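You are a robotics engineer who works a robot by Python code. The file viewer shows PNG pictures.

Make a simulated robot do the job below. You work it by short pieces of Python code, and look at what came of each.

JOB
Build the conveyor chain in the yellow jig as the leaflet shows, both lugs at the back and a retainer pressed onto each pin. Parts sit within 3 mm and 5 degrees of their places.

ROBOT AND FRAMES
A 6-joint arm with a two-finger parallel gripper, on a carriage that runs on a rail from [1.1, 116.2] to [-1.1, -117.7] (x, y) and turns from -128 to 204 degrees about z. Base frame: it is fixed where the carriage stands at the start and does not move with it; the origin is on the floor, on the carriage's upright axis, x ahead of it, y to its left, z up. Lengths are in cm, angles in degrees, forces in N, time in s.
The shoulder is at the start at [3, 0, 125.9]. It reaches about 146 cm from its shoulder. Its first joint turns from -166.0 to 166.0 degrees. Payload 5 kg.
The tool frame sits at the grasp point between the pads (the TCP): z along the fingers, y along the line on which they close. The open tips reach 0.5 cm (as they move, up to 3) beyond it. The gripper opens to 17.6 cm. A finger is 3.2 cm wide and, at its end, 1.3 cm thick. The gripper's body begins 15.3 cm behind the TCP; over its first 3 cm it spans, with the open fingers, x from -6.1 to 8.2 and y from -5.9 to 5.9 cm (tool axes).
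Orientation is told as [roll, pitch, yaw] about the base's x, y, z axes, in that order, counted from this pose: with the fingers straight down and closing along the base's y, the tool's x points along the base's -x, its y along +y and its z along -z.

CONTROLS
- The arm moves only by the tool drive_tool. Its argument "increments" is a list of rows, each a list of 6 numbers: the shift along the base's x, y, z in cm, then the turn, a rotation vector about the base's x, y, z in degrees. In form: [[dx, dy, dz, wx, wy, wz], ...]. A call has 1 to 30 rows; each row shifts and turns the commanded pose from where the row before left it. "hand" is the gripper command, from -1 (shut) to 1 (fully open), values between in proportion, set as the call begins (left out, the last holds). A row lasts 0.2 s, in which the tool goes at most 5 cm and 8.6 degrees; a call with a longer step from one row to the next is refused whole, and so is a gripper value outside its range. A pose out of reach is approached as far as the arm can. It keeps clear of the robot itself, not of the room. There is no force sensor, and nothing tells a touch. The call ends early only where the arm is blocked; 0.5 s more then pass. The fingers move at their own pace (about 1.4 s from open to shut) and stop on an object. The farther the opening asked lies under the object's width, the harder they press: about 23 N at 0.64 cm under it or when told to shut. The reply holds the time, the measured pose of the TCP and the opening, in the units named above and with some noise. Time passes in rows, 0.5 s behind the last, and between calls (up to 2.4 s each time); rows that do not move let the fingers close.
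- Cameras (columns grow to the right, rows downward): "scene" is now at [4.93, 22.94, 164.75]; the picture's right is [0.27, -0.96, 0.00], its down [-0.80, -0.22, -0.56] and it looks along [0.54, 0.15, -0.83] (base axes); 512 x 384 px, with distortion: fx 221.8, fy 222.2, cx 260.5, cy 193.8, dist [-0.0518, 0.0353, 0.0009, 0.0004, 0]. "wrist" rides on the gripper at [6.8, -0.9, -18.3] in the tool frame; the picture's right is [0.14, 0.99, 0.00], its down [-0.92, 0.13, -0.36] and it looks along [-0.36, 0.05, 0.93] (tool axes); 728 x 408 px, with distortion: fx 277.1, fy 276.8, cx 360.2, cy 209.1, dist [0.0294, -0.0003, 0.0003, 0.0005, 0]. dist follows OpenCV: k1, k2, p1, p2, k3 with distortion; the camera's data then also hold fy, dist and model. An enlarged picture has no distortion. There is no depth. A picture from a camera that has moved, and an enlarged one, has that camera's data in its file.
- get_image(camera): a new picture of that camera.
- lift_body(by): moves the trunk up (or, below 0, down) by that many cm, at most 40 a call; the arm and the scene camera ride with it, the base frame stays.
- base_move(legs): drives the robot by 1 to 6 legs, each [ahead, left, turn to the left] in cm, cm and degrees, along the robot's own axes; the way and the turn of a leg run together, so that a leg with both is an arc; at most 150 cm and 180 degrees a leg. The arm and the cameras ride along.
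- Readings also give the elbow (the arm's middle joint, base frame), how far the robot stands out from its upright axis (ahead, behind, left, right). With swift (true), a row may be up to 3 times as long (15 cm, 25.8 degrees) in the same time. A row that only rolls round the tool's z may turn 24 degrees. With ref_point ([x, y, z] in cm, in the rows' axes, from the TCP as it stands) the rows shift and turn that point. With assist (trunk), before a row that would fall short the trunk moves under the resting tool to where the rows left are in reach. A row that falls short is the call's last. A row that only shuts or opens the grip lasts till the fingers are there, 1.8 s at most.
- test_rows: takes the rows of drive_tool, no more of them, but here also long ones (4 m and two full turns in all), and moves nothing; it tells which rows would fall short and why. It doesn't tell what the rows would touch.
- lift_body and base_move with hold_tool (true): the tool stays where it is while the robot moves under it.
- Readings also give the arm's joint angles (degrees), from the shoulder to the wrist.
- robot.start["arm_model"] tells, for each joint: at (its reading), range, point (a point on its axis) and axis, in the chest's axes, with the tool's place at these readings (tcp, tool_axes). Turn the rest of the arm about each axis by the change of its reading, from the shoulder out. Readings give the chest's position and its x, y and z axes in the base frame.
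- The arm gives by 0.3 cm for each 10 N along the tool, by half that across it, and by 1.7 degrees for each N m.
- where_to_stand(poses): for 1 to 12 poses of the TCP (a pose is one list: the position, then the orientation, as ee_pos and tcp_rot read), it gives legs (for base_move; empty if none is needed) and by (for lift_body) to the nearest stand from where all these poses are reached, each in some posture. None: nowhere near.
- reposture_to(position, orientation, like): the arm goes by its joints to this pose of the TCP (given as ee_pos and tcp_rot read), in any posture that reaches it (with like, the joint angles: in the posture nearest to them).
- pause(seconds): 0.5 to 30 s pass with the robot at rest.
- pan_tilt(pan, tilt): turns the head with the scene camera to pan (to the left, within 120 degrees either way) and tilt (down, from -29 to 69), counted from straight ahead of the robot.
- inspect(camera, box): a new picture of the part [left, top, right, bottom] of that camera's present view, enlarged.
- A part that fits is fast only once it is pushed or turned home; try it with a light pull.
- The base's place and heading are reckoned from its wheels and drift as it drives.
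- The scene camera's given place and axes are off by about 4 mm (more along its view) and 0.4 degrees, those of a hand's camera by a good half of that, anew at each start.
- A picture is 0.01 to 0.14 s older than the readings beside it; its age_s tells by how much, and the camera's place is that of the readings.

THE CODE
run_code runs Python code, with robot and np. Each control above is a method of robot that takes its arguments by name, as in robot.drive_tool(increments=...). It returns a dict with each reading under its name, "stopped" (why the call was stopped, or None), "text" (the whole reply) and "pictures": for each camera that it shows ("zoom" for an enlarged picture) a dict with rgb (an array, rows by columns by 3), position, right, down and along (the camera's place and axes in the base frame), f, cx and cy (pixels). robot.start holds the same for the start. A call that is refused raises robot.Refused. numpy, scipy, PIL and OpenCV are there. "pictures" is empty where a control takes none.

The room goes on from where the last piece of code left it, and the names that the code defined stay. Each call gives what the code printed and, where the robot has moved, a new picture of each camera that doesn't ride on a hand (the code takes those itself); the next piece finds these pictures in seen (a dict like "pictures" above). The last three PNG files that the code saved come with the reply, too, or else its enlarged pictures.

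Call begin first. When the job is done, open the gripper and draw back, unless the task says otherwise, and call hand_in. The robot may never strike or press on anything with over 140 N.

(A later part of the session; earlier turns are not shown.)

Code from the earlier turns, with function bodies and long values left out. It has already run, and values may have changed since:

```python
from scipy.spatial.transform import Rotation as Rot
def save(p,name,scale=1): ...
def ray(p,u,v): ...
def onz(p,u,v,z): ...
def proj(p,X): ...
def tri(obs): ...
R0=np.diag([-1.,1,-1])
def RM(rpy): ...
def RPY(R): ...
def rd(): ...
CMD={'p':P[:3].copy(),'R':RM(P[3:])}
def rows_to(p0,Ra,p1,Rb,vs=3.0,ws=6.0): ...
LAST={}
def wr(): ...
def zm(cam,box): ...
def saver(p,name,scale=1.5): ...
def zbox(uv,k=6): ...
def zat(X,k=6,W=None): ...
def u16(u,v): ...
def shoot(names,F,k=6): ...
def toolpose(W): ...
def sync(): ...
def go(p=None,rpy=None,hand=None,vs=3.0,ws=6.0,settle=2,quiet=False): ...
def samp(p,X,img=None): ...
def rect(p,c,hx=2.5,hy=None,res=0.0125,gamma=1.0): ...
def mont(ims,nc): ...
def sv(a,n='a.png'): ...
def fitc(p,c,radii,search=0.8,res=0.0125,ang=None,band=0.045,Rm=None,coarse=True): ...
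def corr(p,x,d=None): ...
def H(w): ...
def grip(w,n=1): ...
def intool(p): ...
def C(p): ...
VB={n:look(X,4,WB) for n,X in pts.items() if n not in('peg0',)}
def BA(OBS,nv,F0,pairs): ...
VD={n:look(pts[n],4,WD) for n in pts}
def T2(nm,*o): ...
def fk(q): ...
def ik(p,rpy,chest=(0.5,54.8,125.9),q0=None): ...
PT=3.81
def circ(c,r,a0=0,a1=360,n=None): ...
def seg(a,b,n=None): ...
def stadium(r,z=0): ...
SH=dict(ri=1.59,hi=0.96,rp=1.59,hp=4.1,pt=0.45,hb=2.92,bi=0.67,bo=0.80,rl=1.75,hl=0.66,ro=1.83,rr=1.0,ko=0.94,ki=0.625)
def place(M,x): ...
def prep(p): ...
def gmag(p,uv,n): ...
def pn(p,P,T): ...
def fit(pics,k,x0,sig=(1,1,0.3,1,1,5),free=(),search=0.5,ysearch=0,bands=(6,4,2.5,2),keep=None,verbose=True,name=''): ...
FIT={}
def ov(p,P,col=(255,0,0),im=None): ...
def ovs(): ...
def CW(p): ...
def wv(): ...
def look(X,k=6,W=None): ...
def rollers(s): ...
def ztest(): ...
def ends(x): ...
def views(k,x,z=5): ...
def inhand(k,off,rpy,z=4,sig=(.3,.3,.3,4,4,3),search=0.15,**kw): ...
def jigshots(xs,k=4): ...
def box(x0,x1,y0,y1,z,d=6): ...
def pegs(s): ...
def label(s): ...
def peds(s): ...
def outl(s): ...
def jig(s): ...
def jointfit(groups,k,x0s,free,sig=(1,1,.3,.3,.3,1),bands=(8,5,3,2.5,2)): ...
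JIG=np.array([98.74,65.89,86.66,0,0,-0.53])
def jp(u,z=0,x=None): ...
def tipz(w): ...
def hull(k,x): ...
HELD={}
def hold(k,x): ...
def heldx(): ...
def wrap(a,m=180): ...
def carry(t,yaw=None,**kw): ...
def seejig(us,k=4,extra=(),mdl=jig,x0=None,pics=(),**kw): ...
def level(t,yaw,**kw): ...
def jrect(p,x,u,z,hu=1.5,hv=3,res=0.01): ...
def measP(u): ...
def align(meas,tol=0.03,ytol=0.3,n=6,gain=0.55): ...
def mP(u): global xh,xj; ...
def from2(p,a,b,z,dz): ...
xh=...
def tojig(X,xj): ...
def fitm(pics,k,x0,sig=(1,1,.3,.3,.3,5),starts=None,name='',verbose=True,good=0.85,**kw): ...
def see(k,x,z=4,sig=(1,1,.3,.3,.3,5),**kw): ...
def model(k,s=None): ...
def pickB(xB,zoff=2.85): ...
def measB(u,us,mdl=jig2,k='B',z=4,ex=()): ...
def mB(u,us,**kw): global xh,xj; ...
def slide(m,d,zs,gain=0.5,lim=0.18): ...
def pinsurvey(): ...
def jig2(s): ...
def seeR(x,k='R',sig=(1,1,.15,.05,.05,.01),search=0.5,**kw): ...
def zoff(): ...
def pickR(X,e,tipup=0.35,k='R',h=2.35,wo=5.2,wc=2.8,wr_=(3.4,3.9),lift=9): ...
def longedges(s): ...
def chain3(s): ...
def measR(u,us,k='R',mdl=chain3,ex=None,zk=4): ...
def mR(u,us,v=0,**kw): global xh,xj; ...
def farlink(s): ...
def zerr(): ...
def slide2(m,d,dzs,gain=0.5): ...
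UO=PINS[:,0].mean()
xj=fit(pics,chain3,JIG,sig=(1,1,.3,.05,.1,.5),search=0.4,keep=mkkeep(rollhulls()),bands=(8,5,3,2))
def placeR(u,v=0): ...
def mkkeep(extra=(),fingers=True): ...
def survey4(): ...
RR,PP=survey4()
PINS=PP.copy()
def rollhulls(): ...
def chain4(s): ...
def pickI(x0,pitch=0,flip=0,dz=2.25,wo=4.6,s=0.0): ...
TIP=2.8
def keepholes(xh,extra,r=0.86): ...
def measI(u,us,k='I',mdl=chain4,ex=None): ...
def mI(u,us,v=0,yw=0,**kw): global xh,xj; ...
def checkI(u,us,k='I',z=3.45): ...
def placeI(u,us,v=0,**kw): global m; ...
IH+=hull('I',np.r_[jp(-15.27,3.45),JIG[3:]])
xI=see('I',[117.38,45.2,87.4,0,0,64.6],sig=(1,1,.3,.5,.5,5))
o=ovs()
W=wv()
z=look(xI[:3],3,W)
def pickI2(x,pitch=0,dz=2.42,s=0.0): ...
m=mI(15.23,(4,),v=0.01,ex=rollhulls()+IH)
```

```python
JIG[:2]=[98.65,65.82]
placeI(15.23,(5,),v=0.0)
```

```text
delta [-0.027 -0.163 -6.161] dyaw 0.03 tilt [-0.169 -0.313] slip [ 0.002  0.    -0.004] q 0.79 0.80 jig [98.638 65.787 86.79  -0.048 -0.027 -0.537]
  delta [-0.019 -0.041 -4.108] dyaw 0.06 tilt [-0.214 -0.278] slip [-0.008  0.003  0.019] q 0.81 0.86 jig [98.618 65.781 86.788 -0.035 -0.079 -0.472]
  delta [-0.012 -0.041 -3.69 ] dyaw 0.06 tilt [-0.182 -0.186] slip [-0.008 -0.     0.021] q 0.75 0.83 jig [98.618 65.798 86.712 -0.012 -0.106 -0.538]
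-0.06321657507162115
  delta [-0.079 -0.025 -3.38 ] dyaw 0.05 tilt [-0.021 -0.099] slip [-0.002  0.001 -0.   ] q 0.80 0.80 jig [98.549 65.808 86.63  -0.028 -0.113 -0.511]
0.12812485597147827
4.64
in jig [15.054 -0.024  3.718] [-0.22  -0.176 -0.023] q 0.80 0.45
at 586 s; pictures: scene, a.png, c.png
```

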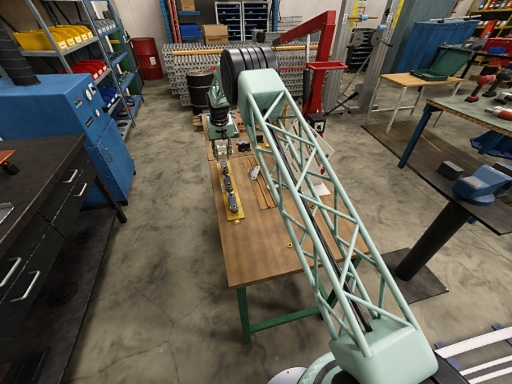

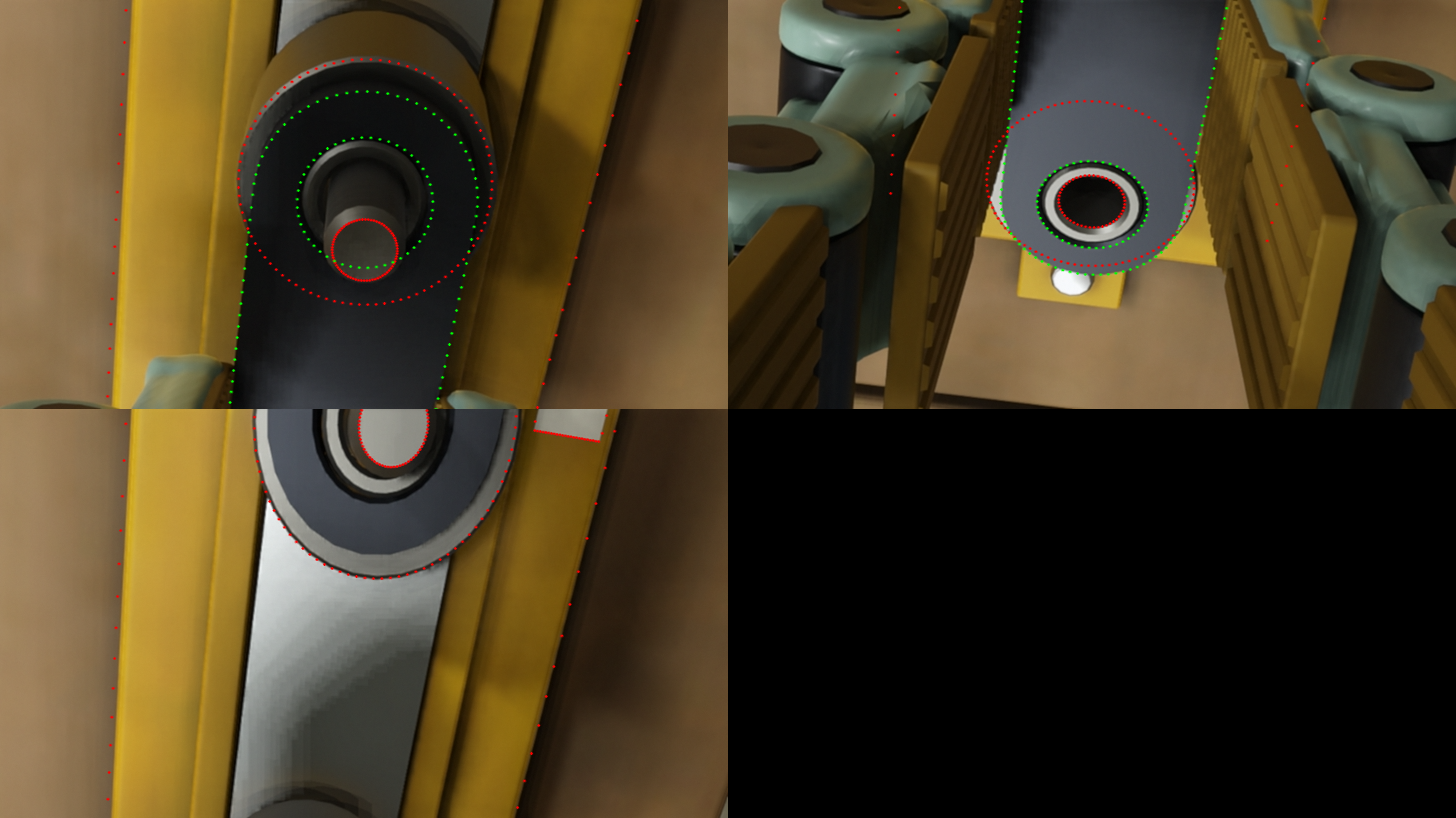

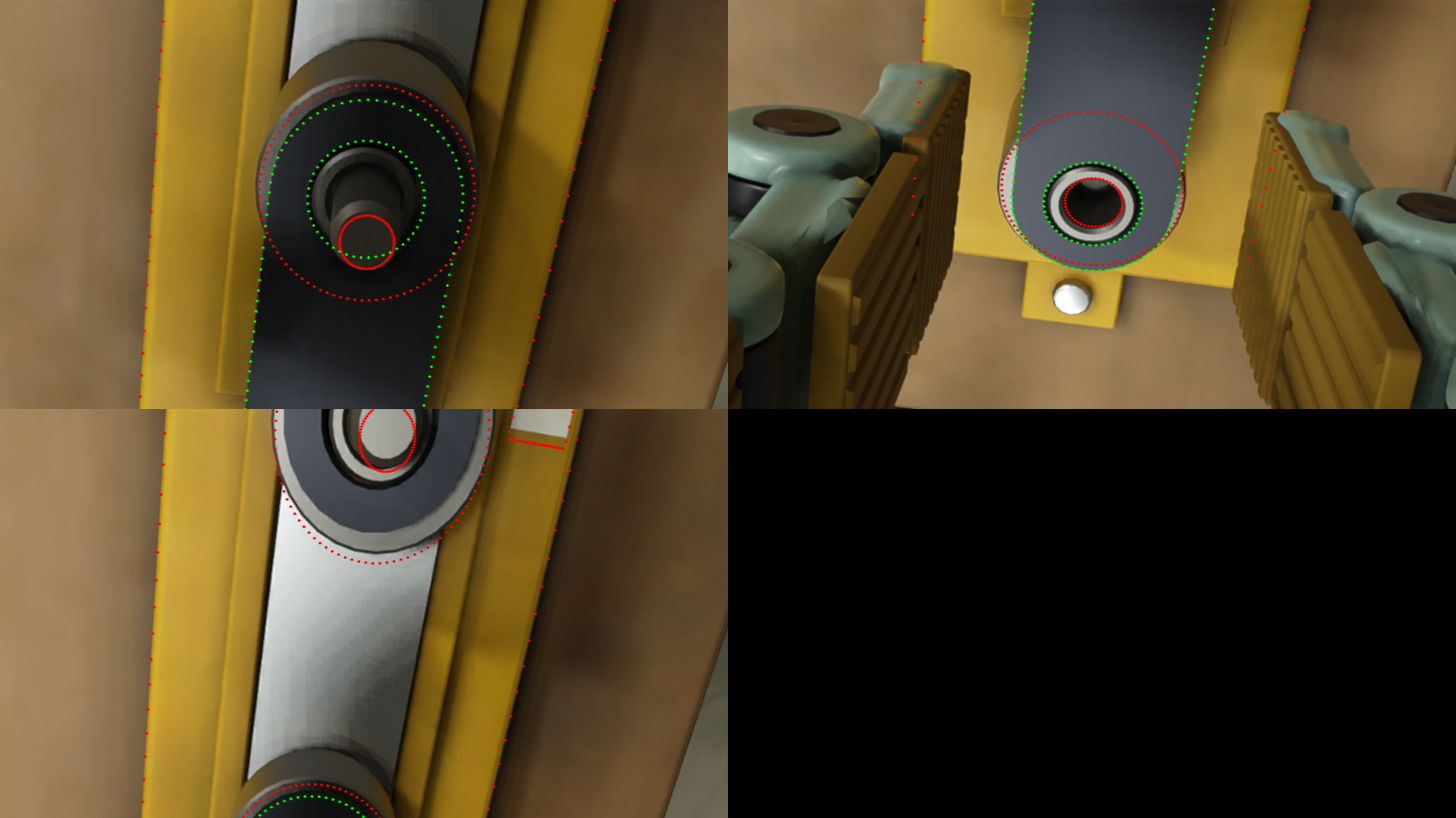

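```python
IH+=hull('I',np.r_[jp(15.23,3.45),JIG[3:]])
go([105,68,103],[0,-15,-30],vs=2,settle=0,quiet=True)
go([98.6,74,103],[0,-45,-90.5],hand=1,vs=2,ws=5,settle=0,quiet=True)
go([98.6,72,96],vs=1.5,settle=4)
W=wv(); SV=[look(jp(u,2.5),4,W) for u in(-15.24,0,15.24)]
LS={'L1':[look([105.5,49.5,88],6,W)],'L2':[look([90.5,41.5,87.5],6,W)]}
sv(mont([p['rgb'][::-1,::-1] for p in SV+LS['L1']+LS['L2']+[W]],2))
```

```text
t 592.7 cmd [98.6 72.  96. ] err [-0.2  -0.02 -0.01] rot [0.1, -44.9, -90.6] grip 17.62 j5 81.1
at 593 s; pictures: scene, a.png
```

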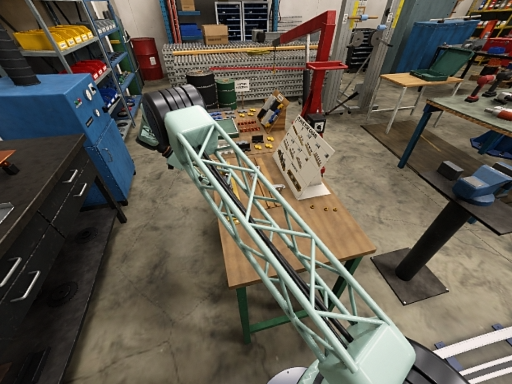

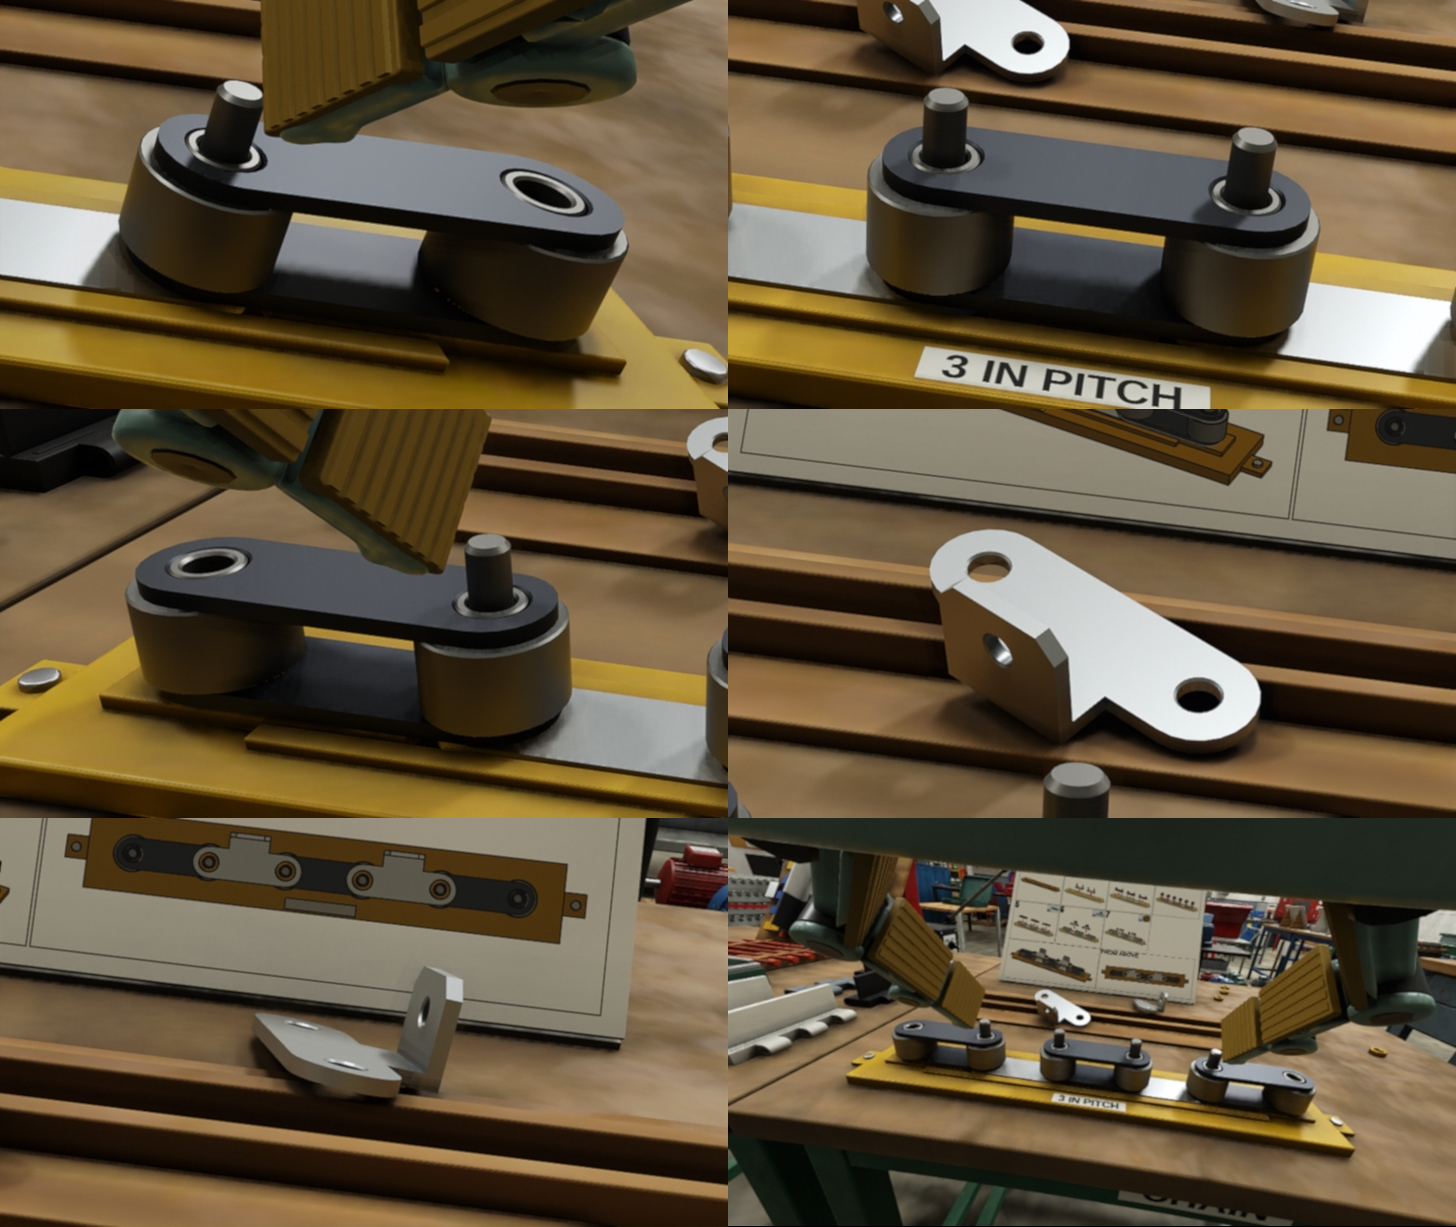

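```python
SH.update(rl=1.7,hl=0.65,nw=2.0,ti=3.0,to=3.4,th=3.0,tc=0.5)
def Lflat(s):
    r=s['rl'];n=s['nw']
    return np.vstack([circ([PT,0,0],r,-90,90,36),circ([-PT,0,0],r,90,270,36),seg([-PT,r,0],[PT,r,0],40),seg([-PT,-r,0],[-n,-r,0],10),seg([n,-r,0],[PT,-r,0],10),seg([-n,-r,0],[-n,-2.8,0],8),seg([n,-r,0],[n,-2.8,0],8)]+[circ([x,0,0],s['hl'],n=48) for x in(-PT,PT)])
def Lfull(s):
    n=s['nw']-s['tc']
    return np.vstack([Lflat(s),box(-n,n,-s['to'],-s['ti'],s['th'],[24,6,24,6])])
xL1=np.array([105.46,49.18,87.6,18,10.8,150.8]); xL2=np.array([91.54,41.43,86.8,15,12.3,-85.6])
GL=[[VB['L1']],[VD['L1']],LS['L1'],[VB['L2']],[VD['L2']],LS['L2']]; X0=[]
for G,x in zip(GL,[xL1]*3+[xL2]*3):
    X0.append(fitm(G,Lflat,x,sig=(.5,.5,.3,4,2,2),search=0.5,bands=(10,6,4,2.5,2),name='L'))
sv(mont([ov(G[0],place(model(Lfull),x)[0]) for G,x in zip(GL,X0)],2))
```

```text
L [105.561  49.139  87.185  23.883   9.857 150.873] q 0.66
L [105.695  48.694  86.846  11.812  12.915 151.334] q 0.75
L [105.728  48.079  86.999  17.922  11.556 152.105] q 0.71
L [ 91.439  41.325  86.509  12.592  11.355 -85.402] q 0.67
L [ 91.396  40.552  85.794   8.083  11.611 -85.505] q 0.75
L [ 91.692  41.472  86.784   8.681  12.124 -85.479] q 0.63
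at 593 s; pictures: a.png
```

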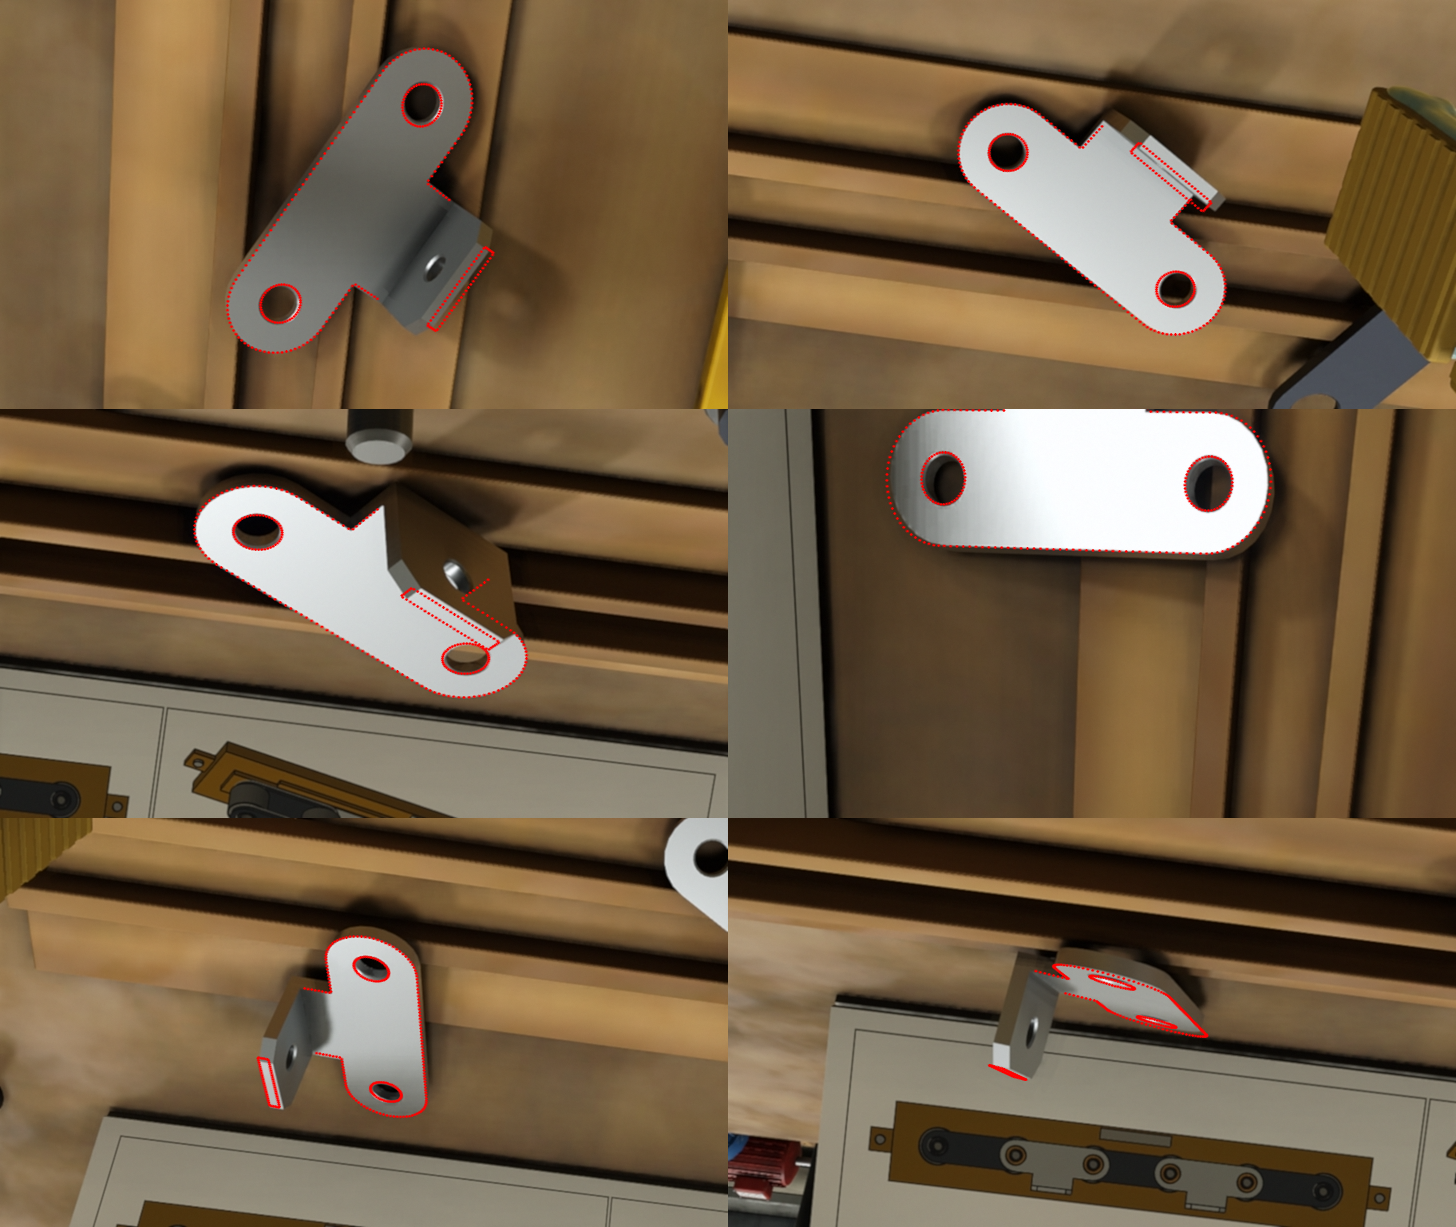

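```python
SH.update(rl=1.612,hl=0.645,nw=1.97,ti=2.9,to=3.3,th=3.0,tc=0.5)
X0=[]
for G,x in zip(GL,[xL1]*3+[xL2*[1,1,1,0.6,1,1]]*3):
    X0.append(fitm(G,Lflat,x,sig=(.3,.3,.2,3,2,2),search=0.5,bands=(10,6,4,2.5,2),name='L'))
xsL,s=jointfit(GL,Lfull,X0,('rl','hl','nw','ti','to','th','tc'),sig=(.2,.2,.2,2,1,1),bands=(10,7,5,3,2.5,2)); SH.update(s)
sv(mont([ov(G[0],place(model(Lfull),x)[0]) for G,x in zip(GL,xsL)],2))
```

```text
L [105.452  49.176  87.675  19.04    9.828 150.858] q 0.73
L [105.457  49.351  87.854  16.784   9.801 150.272] q 0.83
L [105.576  49.043  87.411  19.705  10.941 151.259] q 0.82
L [ 91.514  41.43   86.875   7.042  12.47  -85.685] q 0.99
L [ 91.581  41.571  86.956   6.995  12.521 -85.722] q 0.84
L [ 91.61   41.409  86.7     6.943  12.02  -85.43 ] q 0.66
inl 0.8329466357308585
{'rl': 1.614, 'hl': 0.631, 'nw': 2.024, 'ti': 2.778, 'to': 3.295, 'th': 2.907, 'tc': 0.617}
[[105.445  49.177  87.663  19.379  10.513 150.803]
 [105.483  49.275  87.726  19.037  10.561 150.679]
 [105.548  49.212  87.485  19.229  10.665 150.744]
 [ 91.52   41.44   86.903   6.977  12.647 -85.711]
 [ 91.575  41.53   86.908   6.96   12.481 -85.668]
 [ 91.616  41.477  86.726   6.894  12.081 -85.519]]
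at 593 s; pictures: a.png
```

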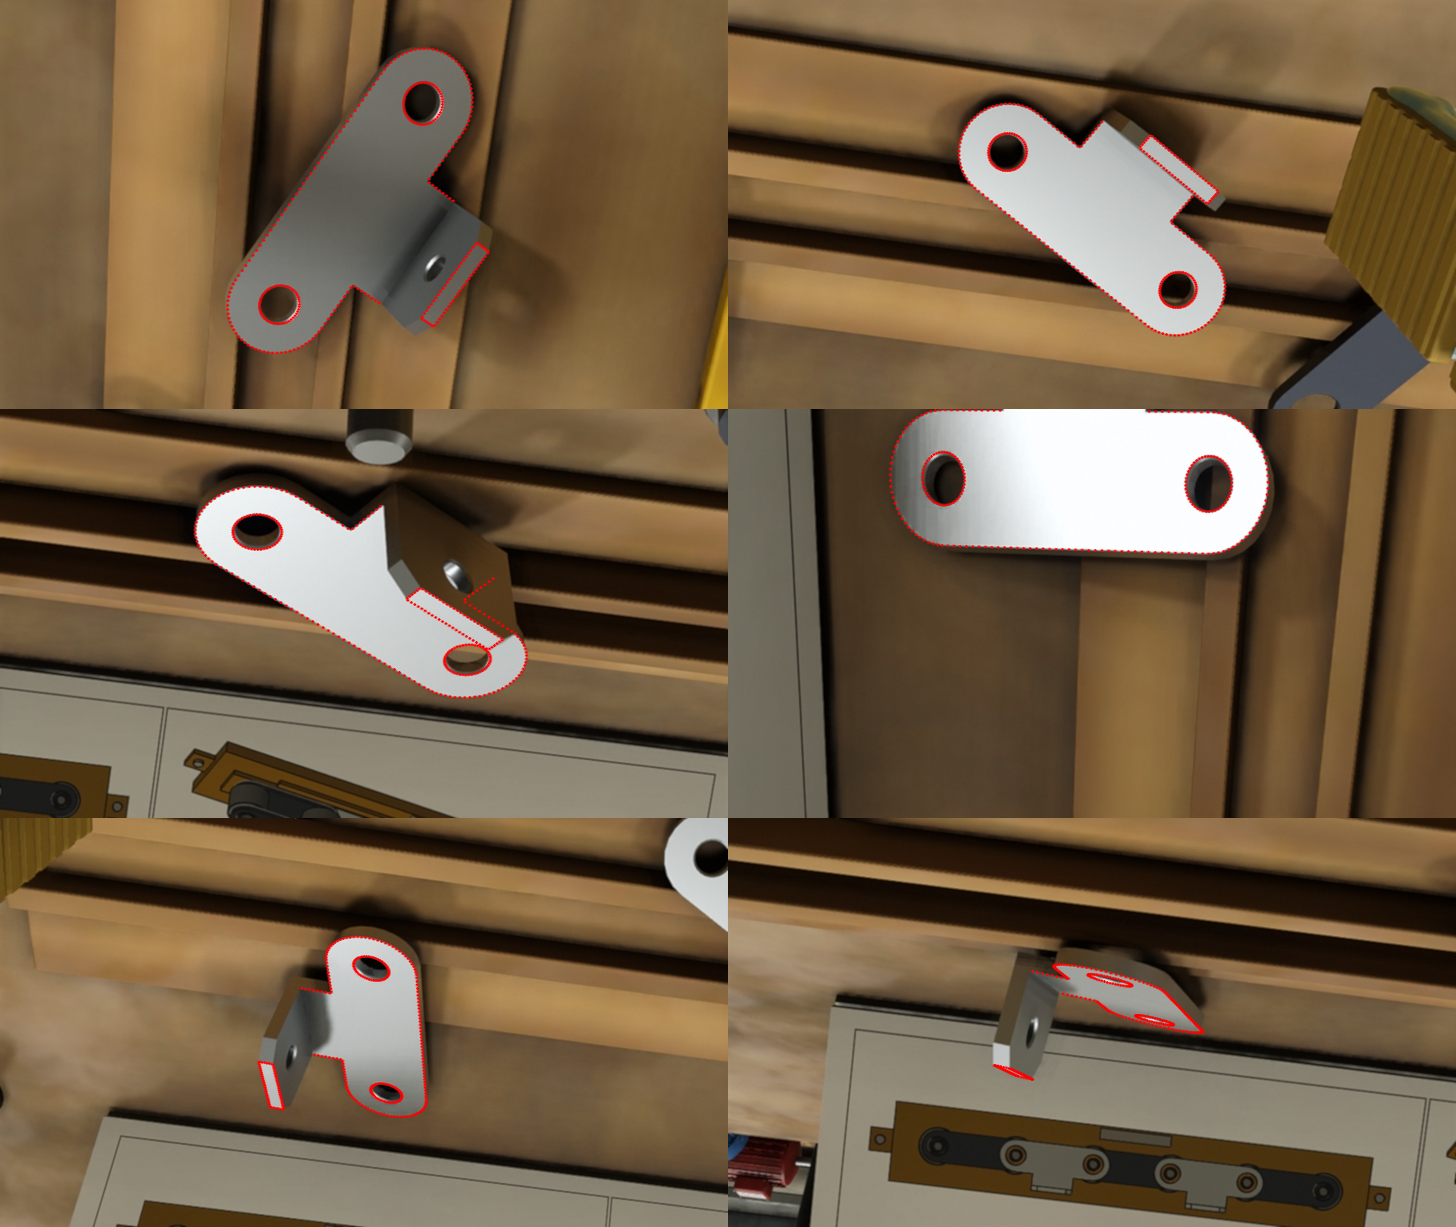

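```python
TIP=2.9; TZ=85.09
_model2=model
def model(k,s=None):
    if k=='L': return Lfull({**SH,**(s or {})})
    return _model2(k,s)
_hull=hull
def hull(k,x):
    if k=='L':
        x=np.array(x,float); n=2.05
        return [place(np.vstack([stadium(1.63),stadium(1.63,-0.48)]),x)[0],place(np.array([[a,b,c,1,0,0] for a in(-n,n) for b in(-3.3,-1.5) for c in(-.48,0)]),x)[0],place(np.array([[a,b,c,1,0,0] for a in(-n,n) for b in(-3.3,-2.78) for c in(-.48,2.9)]),x)[0]]
    return _hull(k,x)
def ltcp(x,up=0): return place(np.array([[0,-3.04,3.5+up,1,0,0]]),np.array(x,float))[0][0]
xL1=xsL[:3].mean(0); xL2=xsL[3:].mean(0); ch=LAST['r']['chest position']
for x in(xL1,xL2): print(x,ltcp(x),*ik(ltcp(x),x[3:],ch))
go([98.6,72,104],vs=2,settle=0,quiet=True)
go([90,52,104],[0,0,-87],hand=H(5),vs=2,ws=5,settle=0,quiet=True)
go(ltcp(xL2,5.5),xL2[3:],vs=2,ws=4,settle=4)
def seeL(x,**kw):
    kw.setdefault('search',0.4)
    return fitm(views('L',x,4),'L',x,sig=(.5,.5,.3,1,1,2),keep=mkkeep(),bands=(8,5,3,2,2),good=0.8,**kw)
xL2=seeL(xL2); sv(mont(ovs(),2))
```

```text
[105.492  49.222  87.625  19.215  10.58  150.742] [107.089  52.938  89.89 ] [  -5.8   68.2   53.2  -24.3   63.7 -131.3] 0.0
[ 91.57   41.482  86.846   6.944  12.403 -85.633] [88.19  40.555 89.88 ] [14.9 51.6 93.9 25.2 34.5 50.7] 0.0
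t 599.2 cmd [87.617 39.335 95.212] err [ 0.093 -0.155  0.208] rot [7.1, 12.4, -85.5] grip 4.97 j5 38.0
L [ 91.425  41.583  86.702   7.205  12.275 -85.627] q 0.93
at 599 s; pictures: scene, a.png
```

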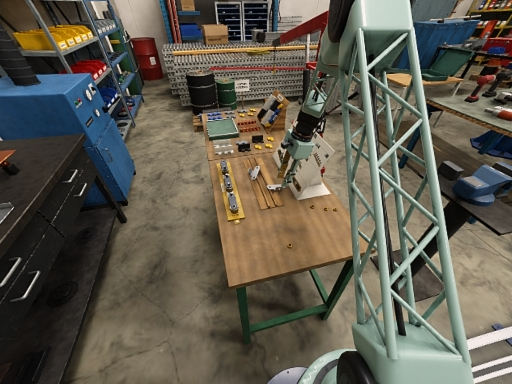

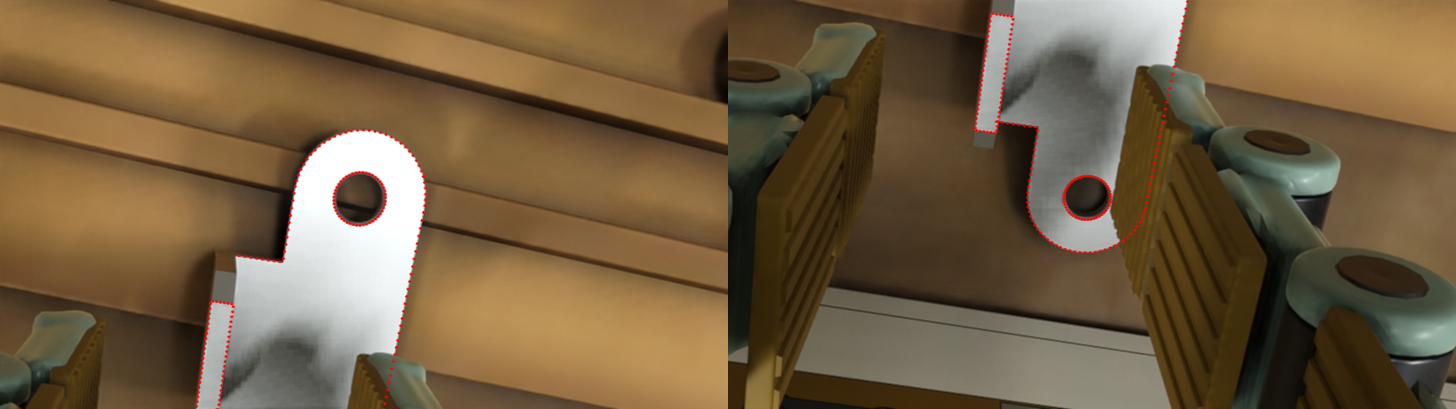

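```python
def pickL(x):
    go(ltcp(x,3.2),x[3:],hand=H(2.1),vs=1,settle=4,quiet=True)
    x=seeL(x); assert FIT['q']>0.6
    go(ltcp(x),x[3:],vs=0.8,settle=3)
    x=seeL(x,search=0.3); o=ovs(); print('off',ltcp(x)-CMD['p']); assert FIT['q']>0.55
    if np.linalg.norm(ltcp(x)-CMD['p'])>0.12: go(CMD['p']+0.7*(ltcp(x)-CMD['p']),settle=2,quiet=True)
    grip(1.1,1); g=grip(0,3); print('grip',g); assert 0.15<g<0.7
    go(CMD['p']+[0,0,2.5],vs=0.5,settle=2,quiet=True)
    x=seeL(x+[0,0,2.5,0,0,0],search=0.3); hold('L',x); print('in hand',HELD['p'],Rot.from_matrix(HELD['R']@R0).as_euler('xyz',degrees=True)); sv(mont(o+ovs(),2),'b.png')
pickL(xL2)
```

```text
L [ 91.437  41.483  86.781   7.058  12.196 -85.637] q 0.95
t 602.2 cmd [88.05  40.568 89.811] err [ 0.16   0.222 -0.211] rot [7.1, 12.4, -85.5] grip 2.08 j5 34.1
L [ 91.485  41.353  86.893   7.015  12.456 -85.75 ] q 0.92
off [ 0.05  -0.137  0.111]
grip 0.49
L [ 91.503  41.366  89.363   6.525  12.167 -85.477] q 0.87
in hand [-0.022  3.07   3.495] [ 0.566 -0.01  -0.159]
at 606 s; pictures: scene, b.png
```

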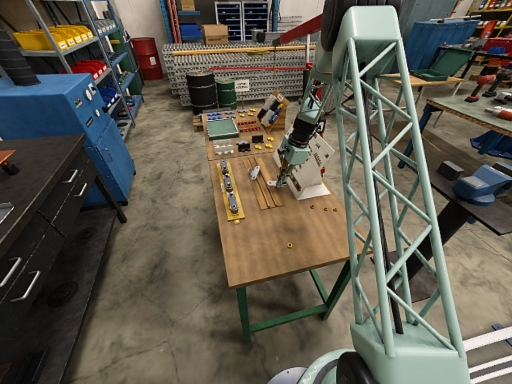

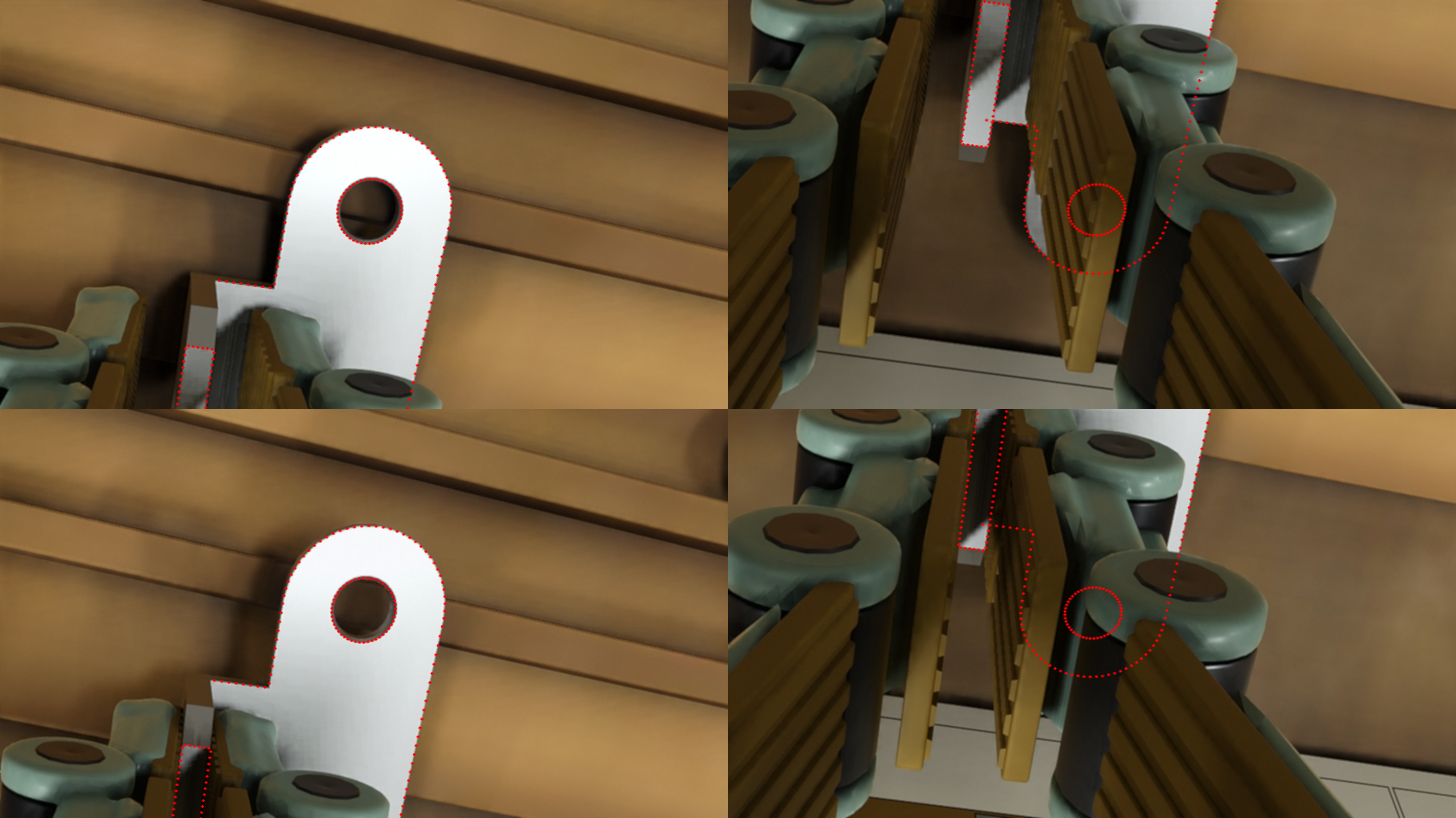

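```python
def levelL(t,yaw,**kw):
    Rw=Rot.from_euler('z',yaw,degrees=True).as_matrix()@HELD['R'].T
    e=RPY(Rw); e[2]=CMD['e'][2]+wrap(e[2]-CMD['e'][2],360)
    return go(np.array(t)-Rw@HELD['p'],e,**kw)
go(CMD['p']+[0,2,6],vs=1.5,settle=0,quiet=True)
levelL([89,53,97],-60,vs=1.5,ws=4,settle=0,quiet=True)
levelL([91,58.5,95.5],JIG[5],vs=1.5,ws=4,settle=4)
RR[:,2]=2.95
def chain5(s):
    Ms=[label(s),longedges(s)]
    for c in RR: Ms.append(circ(c,s['ro'],n=60))
    for u,v in IP: Ms.append(stadium(s['ri'],3.46)+[u,v,0,0,0,0])
    for u in(-19.05,19.05): Ms+=[circ([u+UO*(u<0),0,0.5+s['hbi']],s['bi'],n=48)]
    for P in PINS: Ms.append(circ([P[0],P[1],5.22],s['pt'],n=72))
    return np.vstack(Ms)
IP=[(-15.29,0.01),(-0.05,0.02),(15.25,0.0)]
def surveyP(idx,ex=()):
    W=wv(); pics=[look(jp(PINS[i][0],4),5,W) for i in idx]+[look(jp(0)+[0,2,0],4,W)]
    xj=fit(pics,chain5,JIG,sig=(1,1,.3,.05,.1,.5),search=0.4,keep=mkkeep(rollhulls()+IH+list(ex)),bands=(8,5,3,2),name='jig'); o=ovs(); out=[]
    for k,i in enumerate(idx):
        x=fit([pics[k]],'pin',np.r_[jp(PINS[i][0],5.22,xj),0,0,0],sig=(.1,.1,.002,.1,.1,.01),search=0.12,bands=(4,2.5,2),verbose=False,keep=mkkeep()); out.append(tojig(x[:3],xj)); print(i,out[-1],'was',PINS[i],FIT['q'])
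        o[k]=ov(pics[k],FIT['last'][1],(0,255,0),o[k])
    sv(mont(o,2)); return np.array(out)
pp=surveyP([0,1,2],hull('L',heldx()))
```

```text
t 613.6 cmd [90.942 55.396 98.964] err [ 0.018  0.004 -0.024] rot [0.4, -0.3, -0.8] grip 0.49 j5 44.8
jig [98.564 65.798 86.745  0.006  0.111 -0.591] inl 0.78 rms 0.37 
0 [-11.448   0.03    5.22 ] was [-11.448   0.036   5.22 ] 0.9791666666666666
1 [-3.841  0.046  5.22 ] was [-3.845  0.043  5.22 ] 1.0
Traceback (most recent call last):
  File "code97", line 22, in surveyP
    x=fit([pics[k]],'pin',np.r_[jp(PINS[i][0],5.22,xj),0,0,0],sig=(.1,.1,.002,.1,.1,.01),search=0.12,bands=(4,2.5,2),verbose=False,keep=mkkeep()); out.append(tojig(x[:3],xj)); print(i,out[-1],'was',PINS[i],FIT['q'])
  File "code27", line 75, in fit
    so=least_squares(ff,np.r_[x,sv_],x_scale=np.r_[.01,.01,.01,.1,.1,.1,[.01]*len(free)],diff_step=None,max_nfev=40)
  File "code27", line 73, in ff
    e=f(v)/fs; e=np.sign(e)*np.sqrt(np.log1p(e*e))*0.5
      ~^^^
  File "code27", line 70, in f
    return np.concatenate([((proj(p,P[ok])-tg)*n).sum(1) for p,ok,tg,n in Ms if ok.any()])
           ~~~~~~~~~~~~~~^^^^^^^^^^^^^^^^^^^^^^^^^^^^^^^^^^^^^^^^^^^^^^^^^^^^^^^^^^^^^^^^^
ValueError: need at least one array to concatenate
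at 614 s; pictures: scene, 1776_zoom.png, 1777_zoom.png, 1778_zoom.png
```

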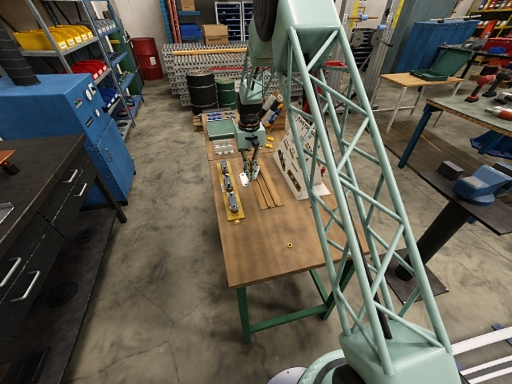

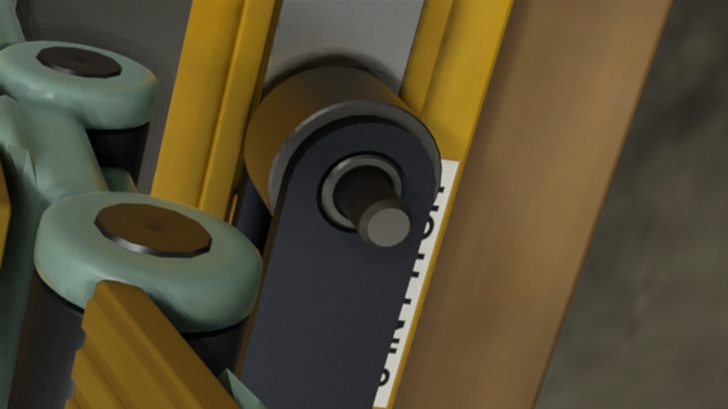

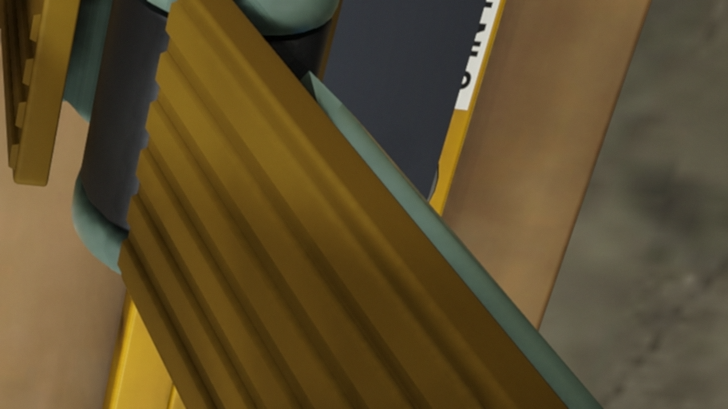

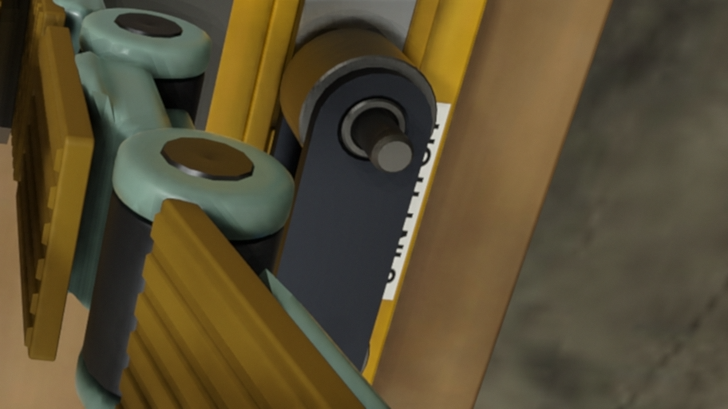

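```python
JIG[:2]=[98.6,65.8]
_mk2=mkkeep
def mkkeep(extra=(),fingers=True):
    w=LAST['r']['grip_width']; tz=tipz(w); ex=list(extra)
    if fingers:
        for s in(-1,1):
            ex.append(np.array([[a,s*b,c] for a in(-2.2,2.2) for b,c in[(w/2+.3,tz-8.5),(w/2+3.3,tz-8.5),(2.0,-15.3),(5.5,-15.3)]])@CMD['R'].T+CMD['p'])
        ex.append(np.array([[a,b,c] for a in(-6,4.1) for b in(-5.9,5.9) for c in(-15.3,-15.6)])@CMD['R'].T+CMD['p'])
    return _mk2(ex,fingers)
def keepholes(xh,extra,r=0.86):
    k1=mkkeep(hull(HELD['k'],xh)+extra); k2=mkkeep(extra)
    def keep(p,P):
        o=p['position']; ins=np.ones(len(P),bool); E=ends(xh)
        for dz in(0,-0.45):
            Q=o+(P-o)*((xh[2]+dz-o[2])/(P[:,2]-o[2]))[:,None]
            ins&=np.minimum(*[np.linalg.norm(Q[:,:2]-e[:2],axis=1) for e in E])<r
        return k1(p,P)|(ins&k2(p,P))
    return keep
levelL(jp(-7.645,9)+[0,.04,0],JIG[5],vs=1.5,settle=0,quiet=True)
levelL(jp(-7.645,6.3)+[0,.04,0],JIG[5],vs=0.8,settle=4)
m=mI(-7.645,(-17,),v=0.038,yw=0.1,k='L',mdl=chain5,ex=rollhulls()+IH); m()
```

```text
t 616.9 cmd [90.897 62.807 96.424] err [-0.027 -0.107 -0.074] rot [0.8, 0.0, -0.4] grip 0.49 j5 43.7
  delta [-0.025  0.142 -6.66 ] dyaw 0.05 tilt [ 1.128 -0.214] slip [-0.016 -0.063  0.194] q 0.64 0.72 jig [98.559 65.905 86.49  -0.033  0.034 -0.633]
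at 617 s; pictures: scene, a.png
```

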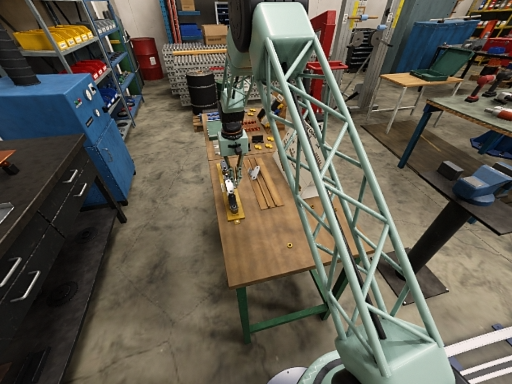

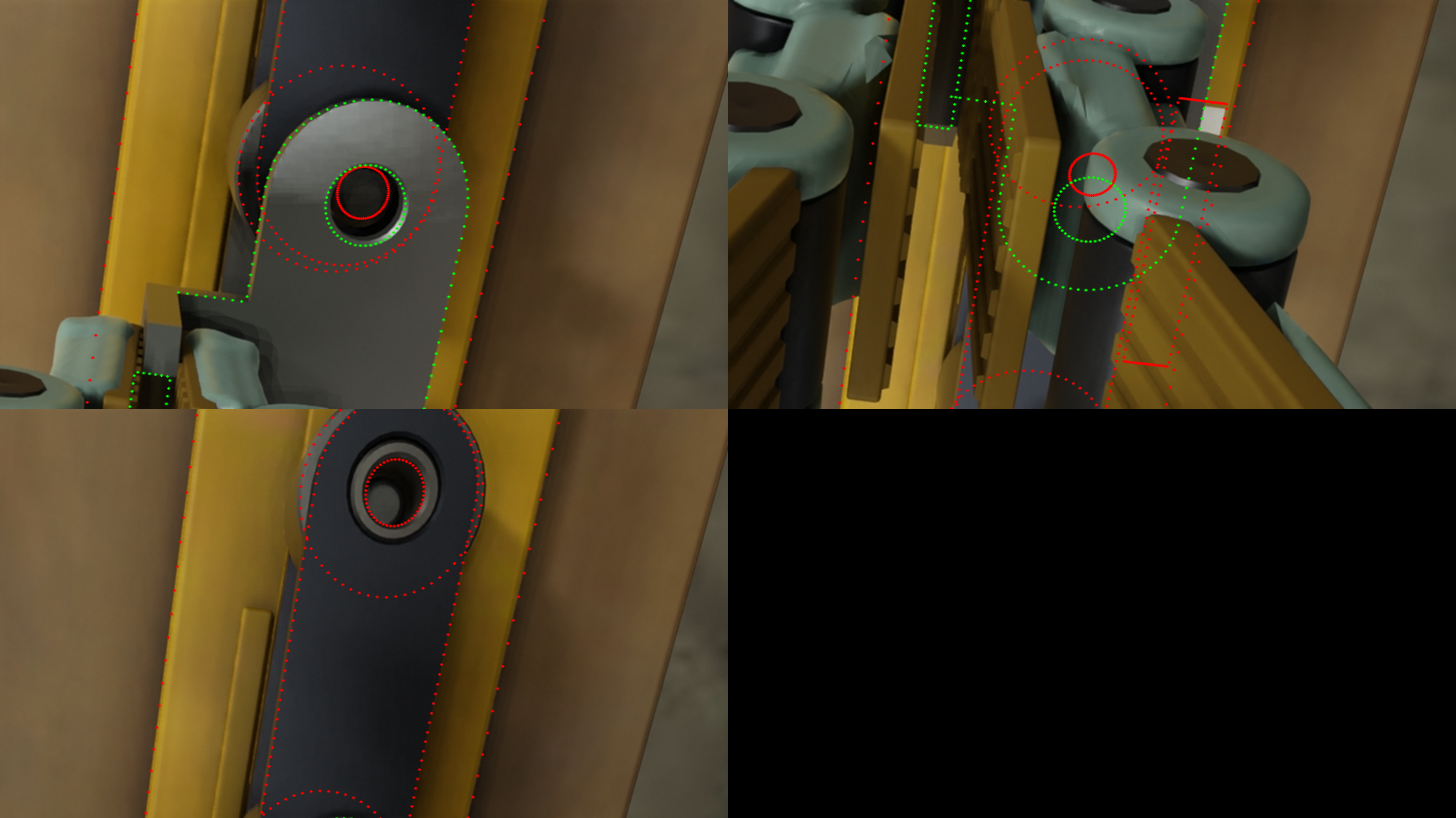

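```python
HELD['p']=np.array([-0.022,3.07,3.495]); HELD['R']=Rot.from_euler('xyz',[0.566,-0.01,-0.159],degrees=True).as_matrix()@R0
def measL(u,us,ex):
    xh=heldx(); pics=views('L',xh,5)
    xf=fit(pics,'L',xh,sig=(.3,.3,.004,.1,.1,1),search=0.12,bands=(6,4,2.5,2),verbose=False,keep=mkkeep()); q=FIT['q']; Ph=FIT['last'][1]
    slip=xf-xh; slip[5]=wrap(slip[5])
    if q>0.55: xh=xf
    W=wv(); pics=pics+[look(jp(a,3),4,W) for a in us]
    x0=JIG.copy(); x0[2]=86.66+zoff()
    xj=fit(pics,chain5,x0,sig=(1,1,.01,.03,.03,.5),search=0.4,keep=keepholes(xh,ex,0.55),verbose=False,bands=(8,5,3,2))
    sv(mont([ov(p,Ph,(0,255,0),im) for p,im in zip(FIT['last'][0],ovs())],2))
    print('  delta',jp(u,0,xj)-xh[:3],'dyaw %.2f'%wrap(xj[5]-xh[5]),'tilt',xh[3:5],'slip',slip,'q %.2f %.2f'%(q,FIT['q']),'jig',xj); return xh,xj
def mL(u,us,v,yw,ex):
    def m():
        global xh,xj
        xh,xj=measL(u,us,ex); return jp(u,0,xj)+[0,v,0]-xh[:3],wrap(xj[5]+yw-xh[5])
    return m
m=mL(-7.645,(-17,),0.038,0.1,rollhulls()+IH); d,dy=m()
go(CMD['p']+[d[0]*.7,d[1]*.7,d[2]+5.95],settle=3); d,dy=m()
```

```text
delta [-0.072  0.004 -6.225] dyaw -0.37 tilt [ 0. -0.] slip [ 0.013 -0.004  0.    -0.007  0.    -0.149] q 0.53 0.44 jig [98.528 65.795 86.735 -0.004 -0.009 -0.902]
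t 617.8 cmd [90.847 62.837 96.149] err [ 0.043 -0.077 -0.159] rot [0.8, 0.0, -0.4] grip 0.49 j5 43.3
  delta [ 0.077 -0.014 -5.893] dyaw -0.40 tilt [ 0. -0.] slip [ 0.017  0.002  0.    -0.01   0.007 -0.193] q 0.55 0.59 jig [98.627 65.802 86.792 -0.001 -0.004 -0.934]
at 618 s; pictures: scene, a.png
```

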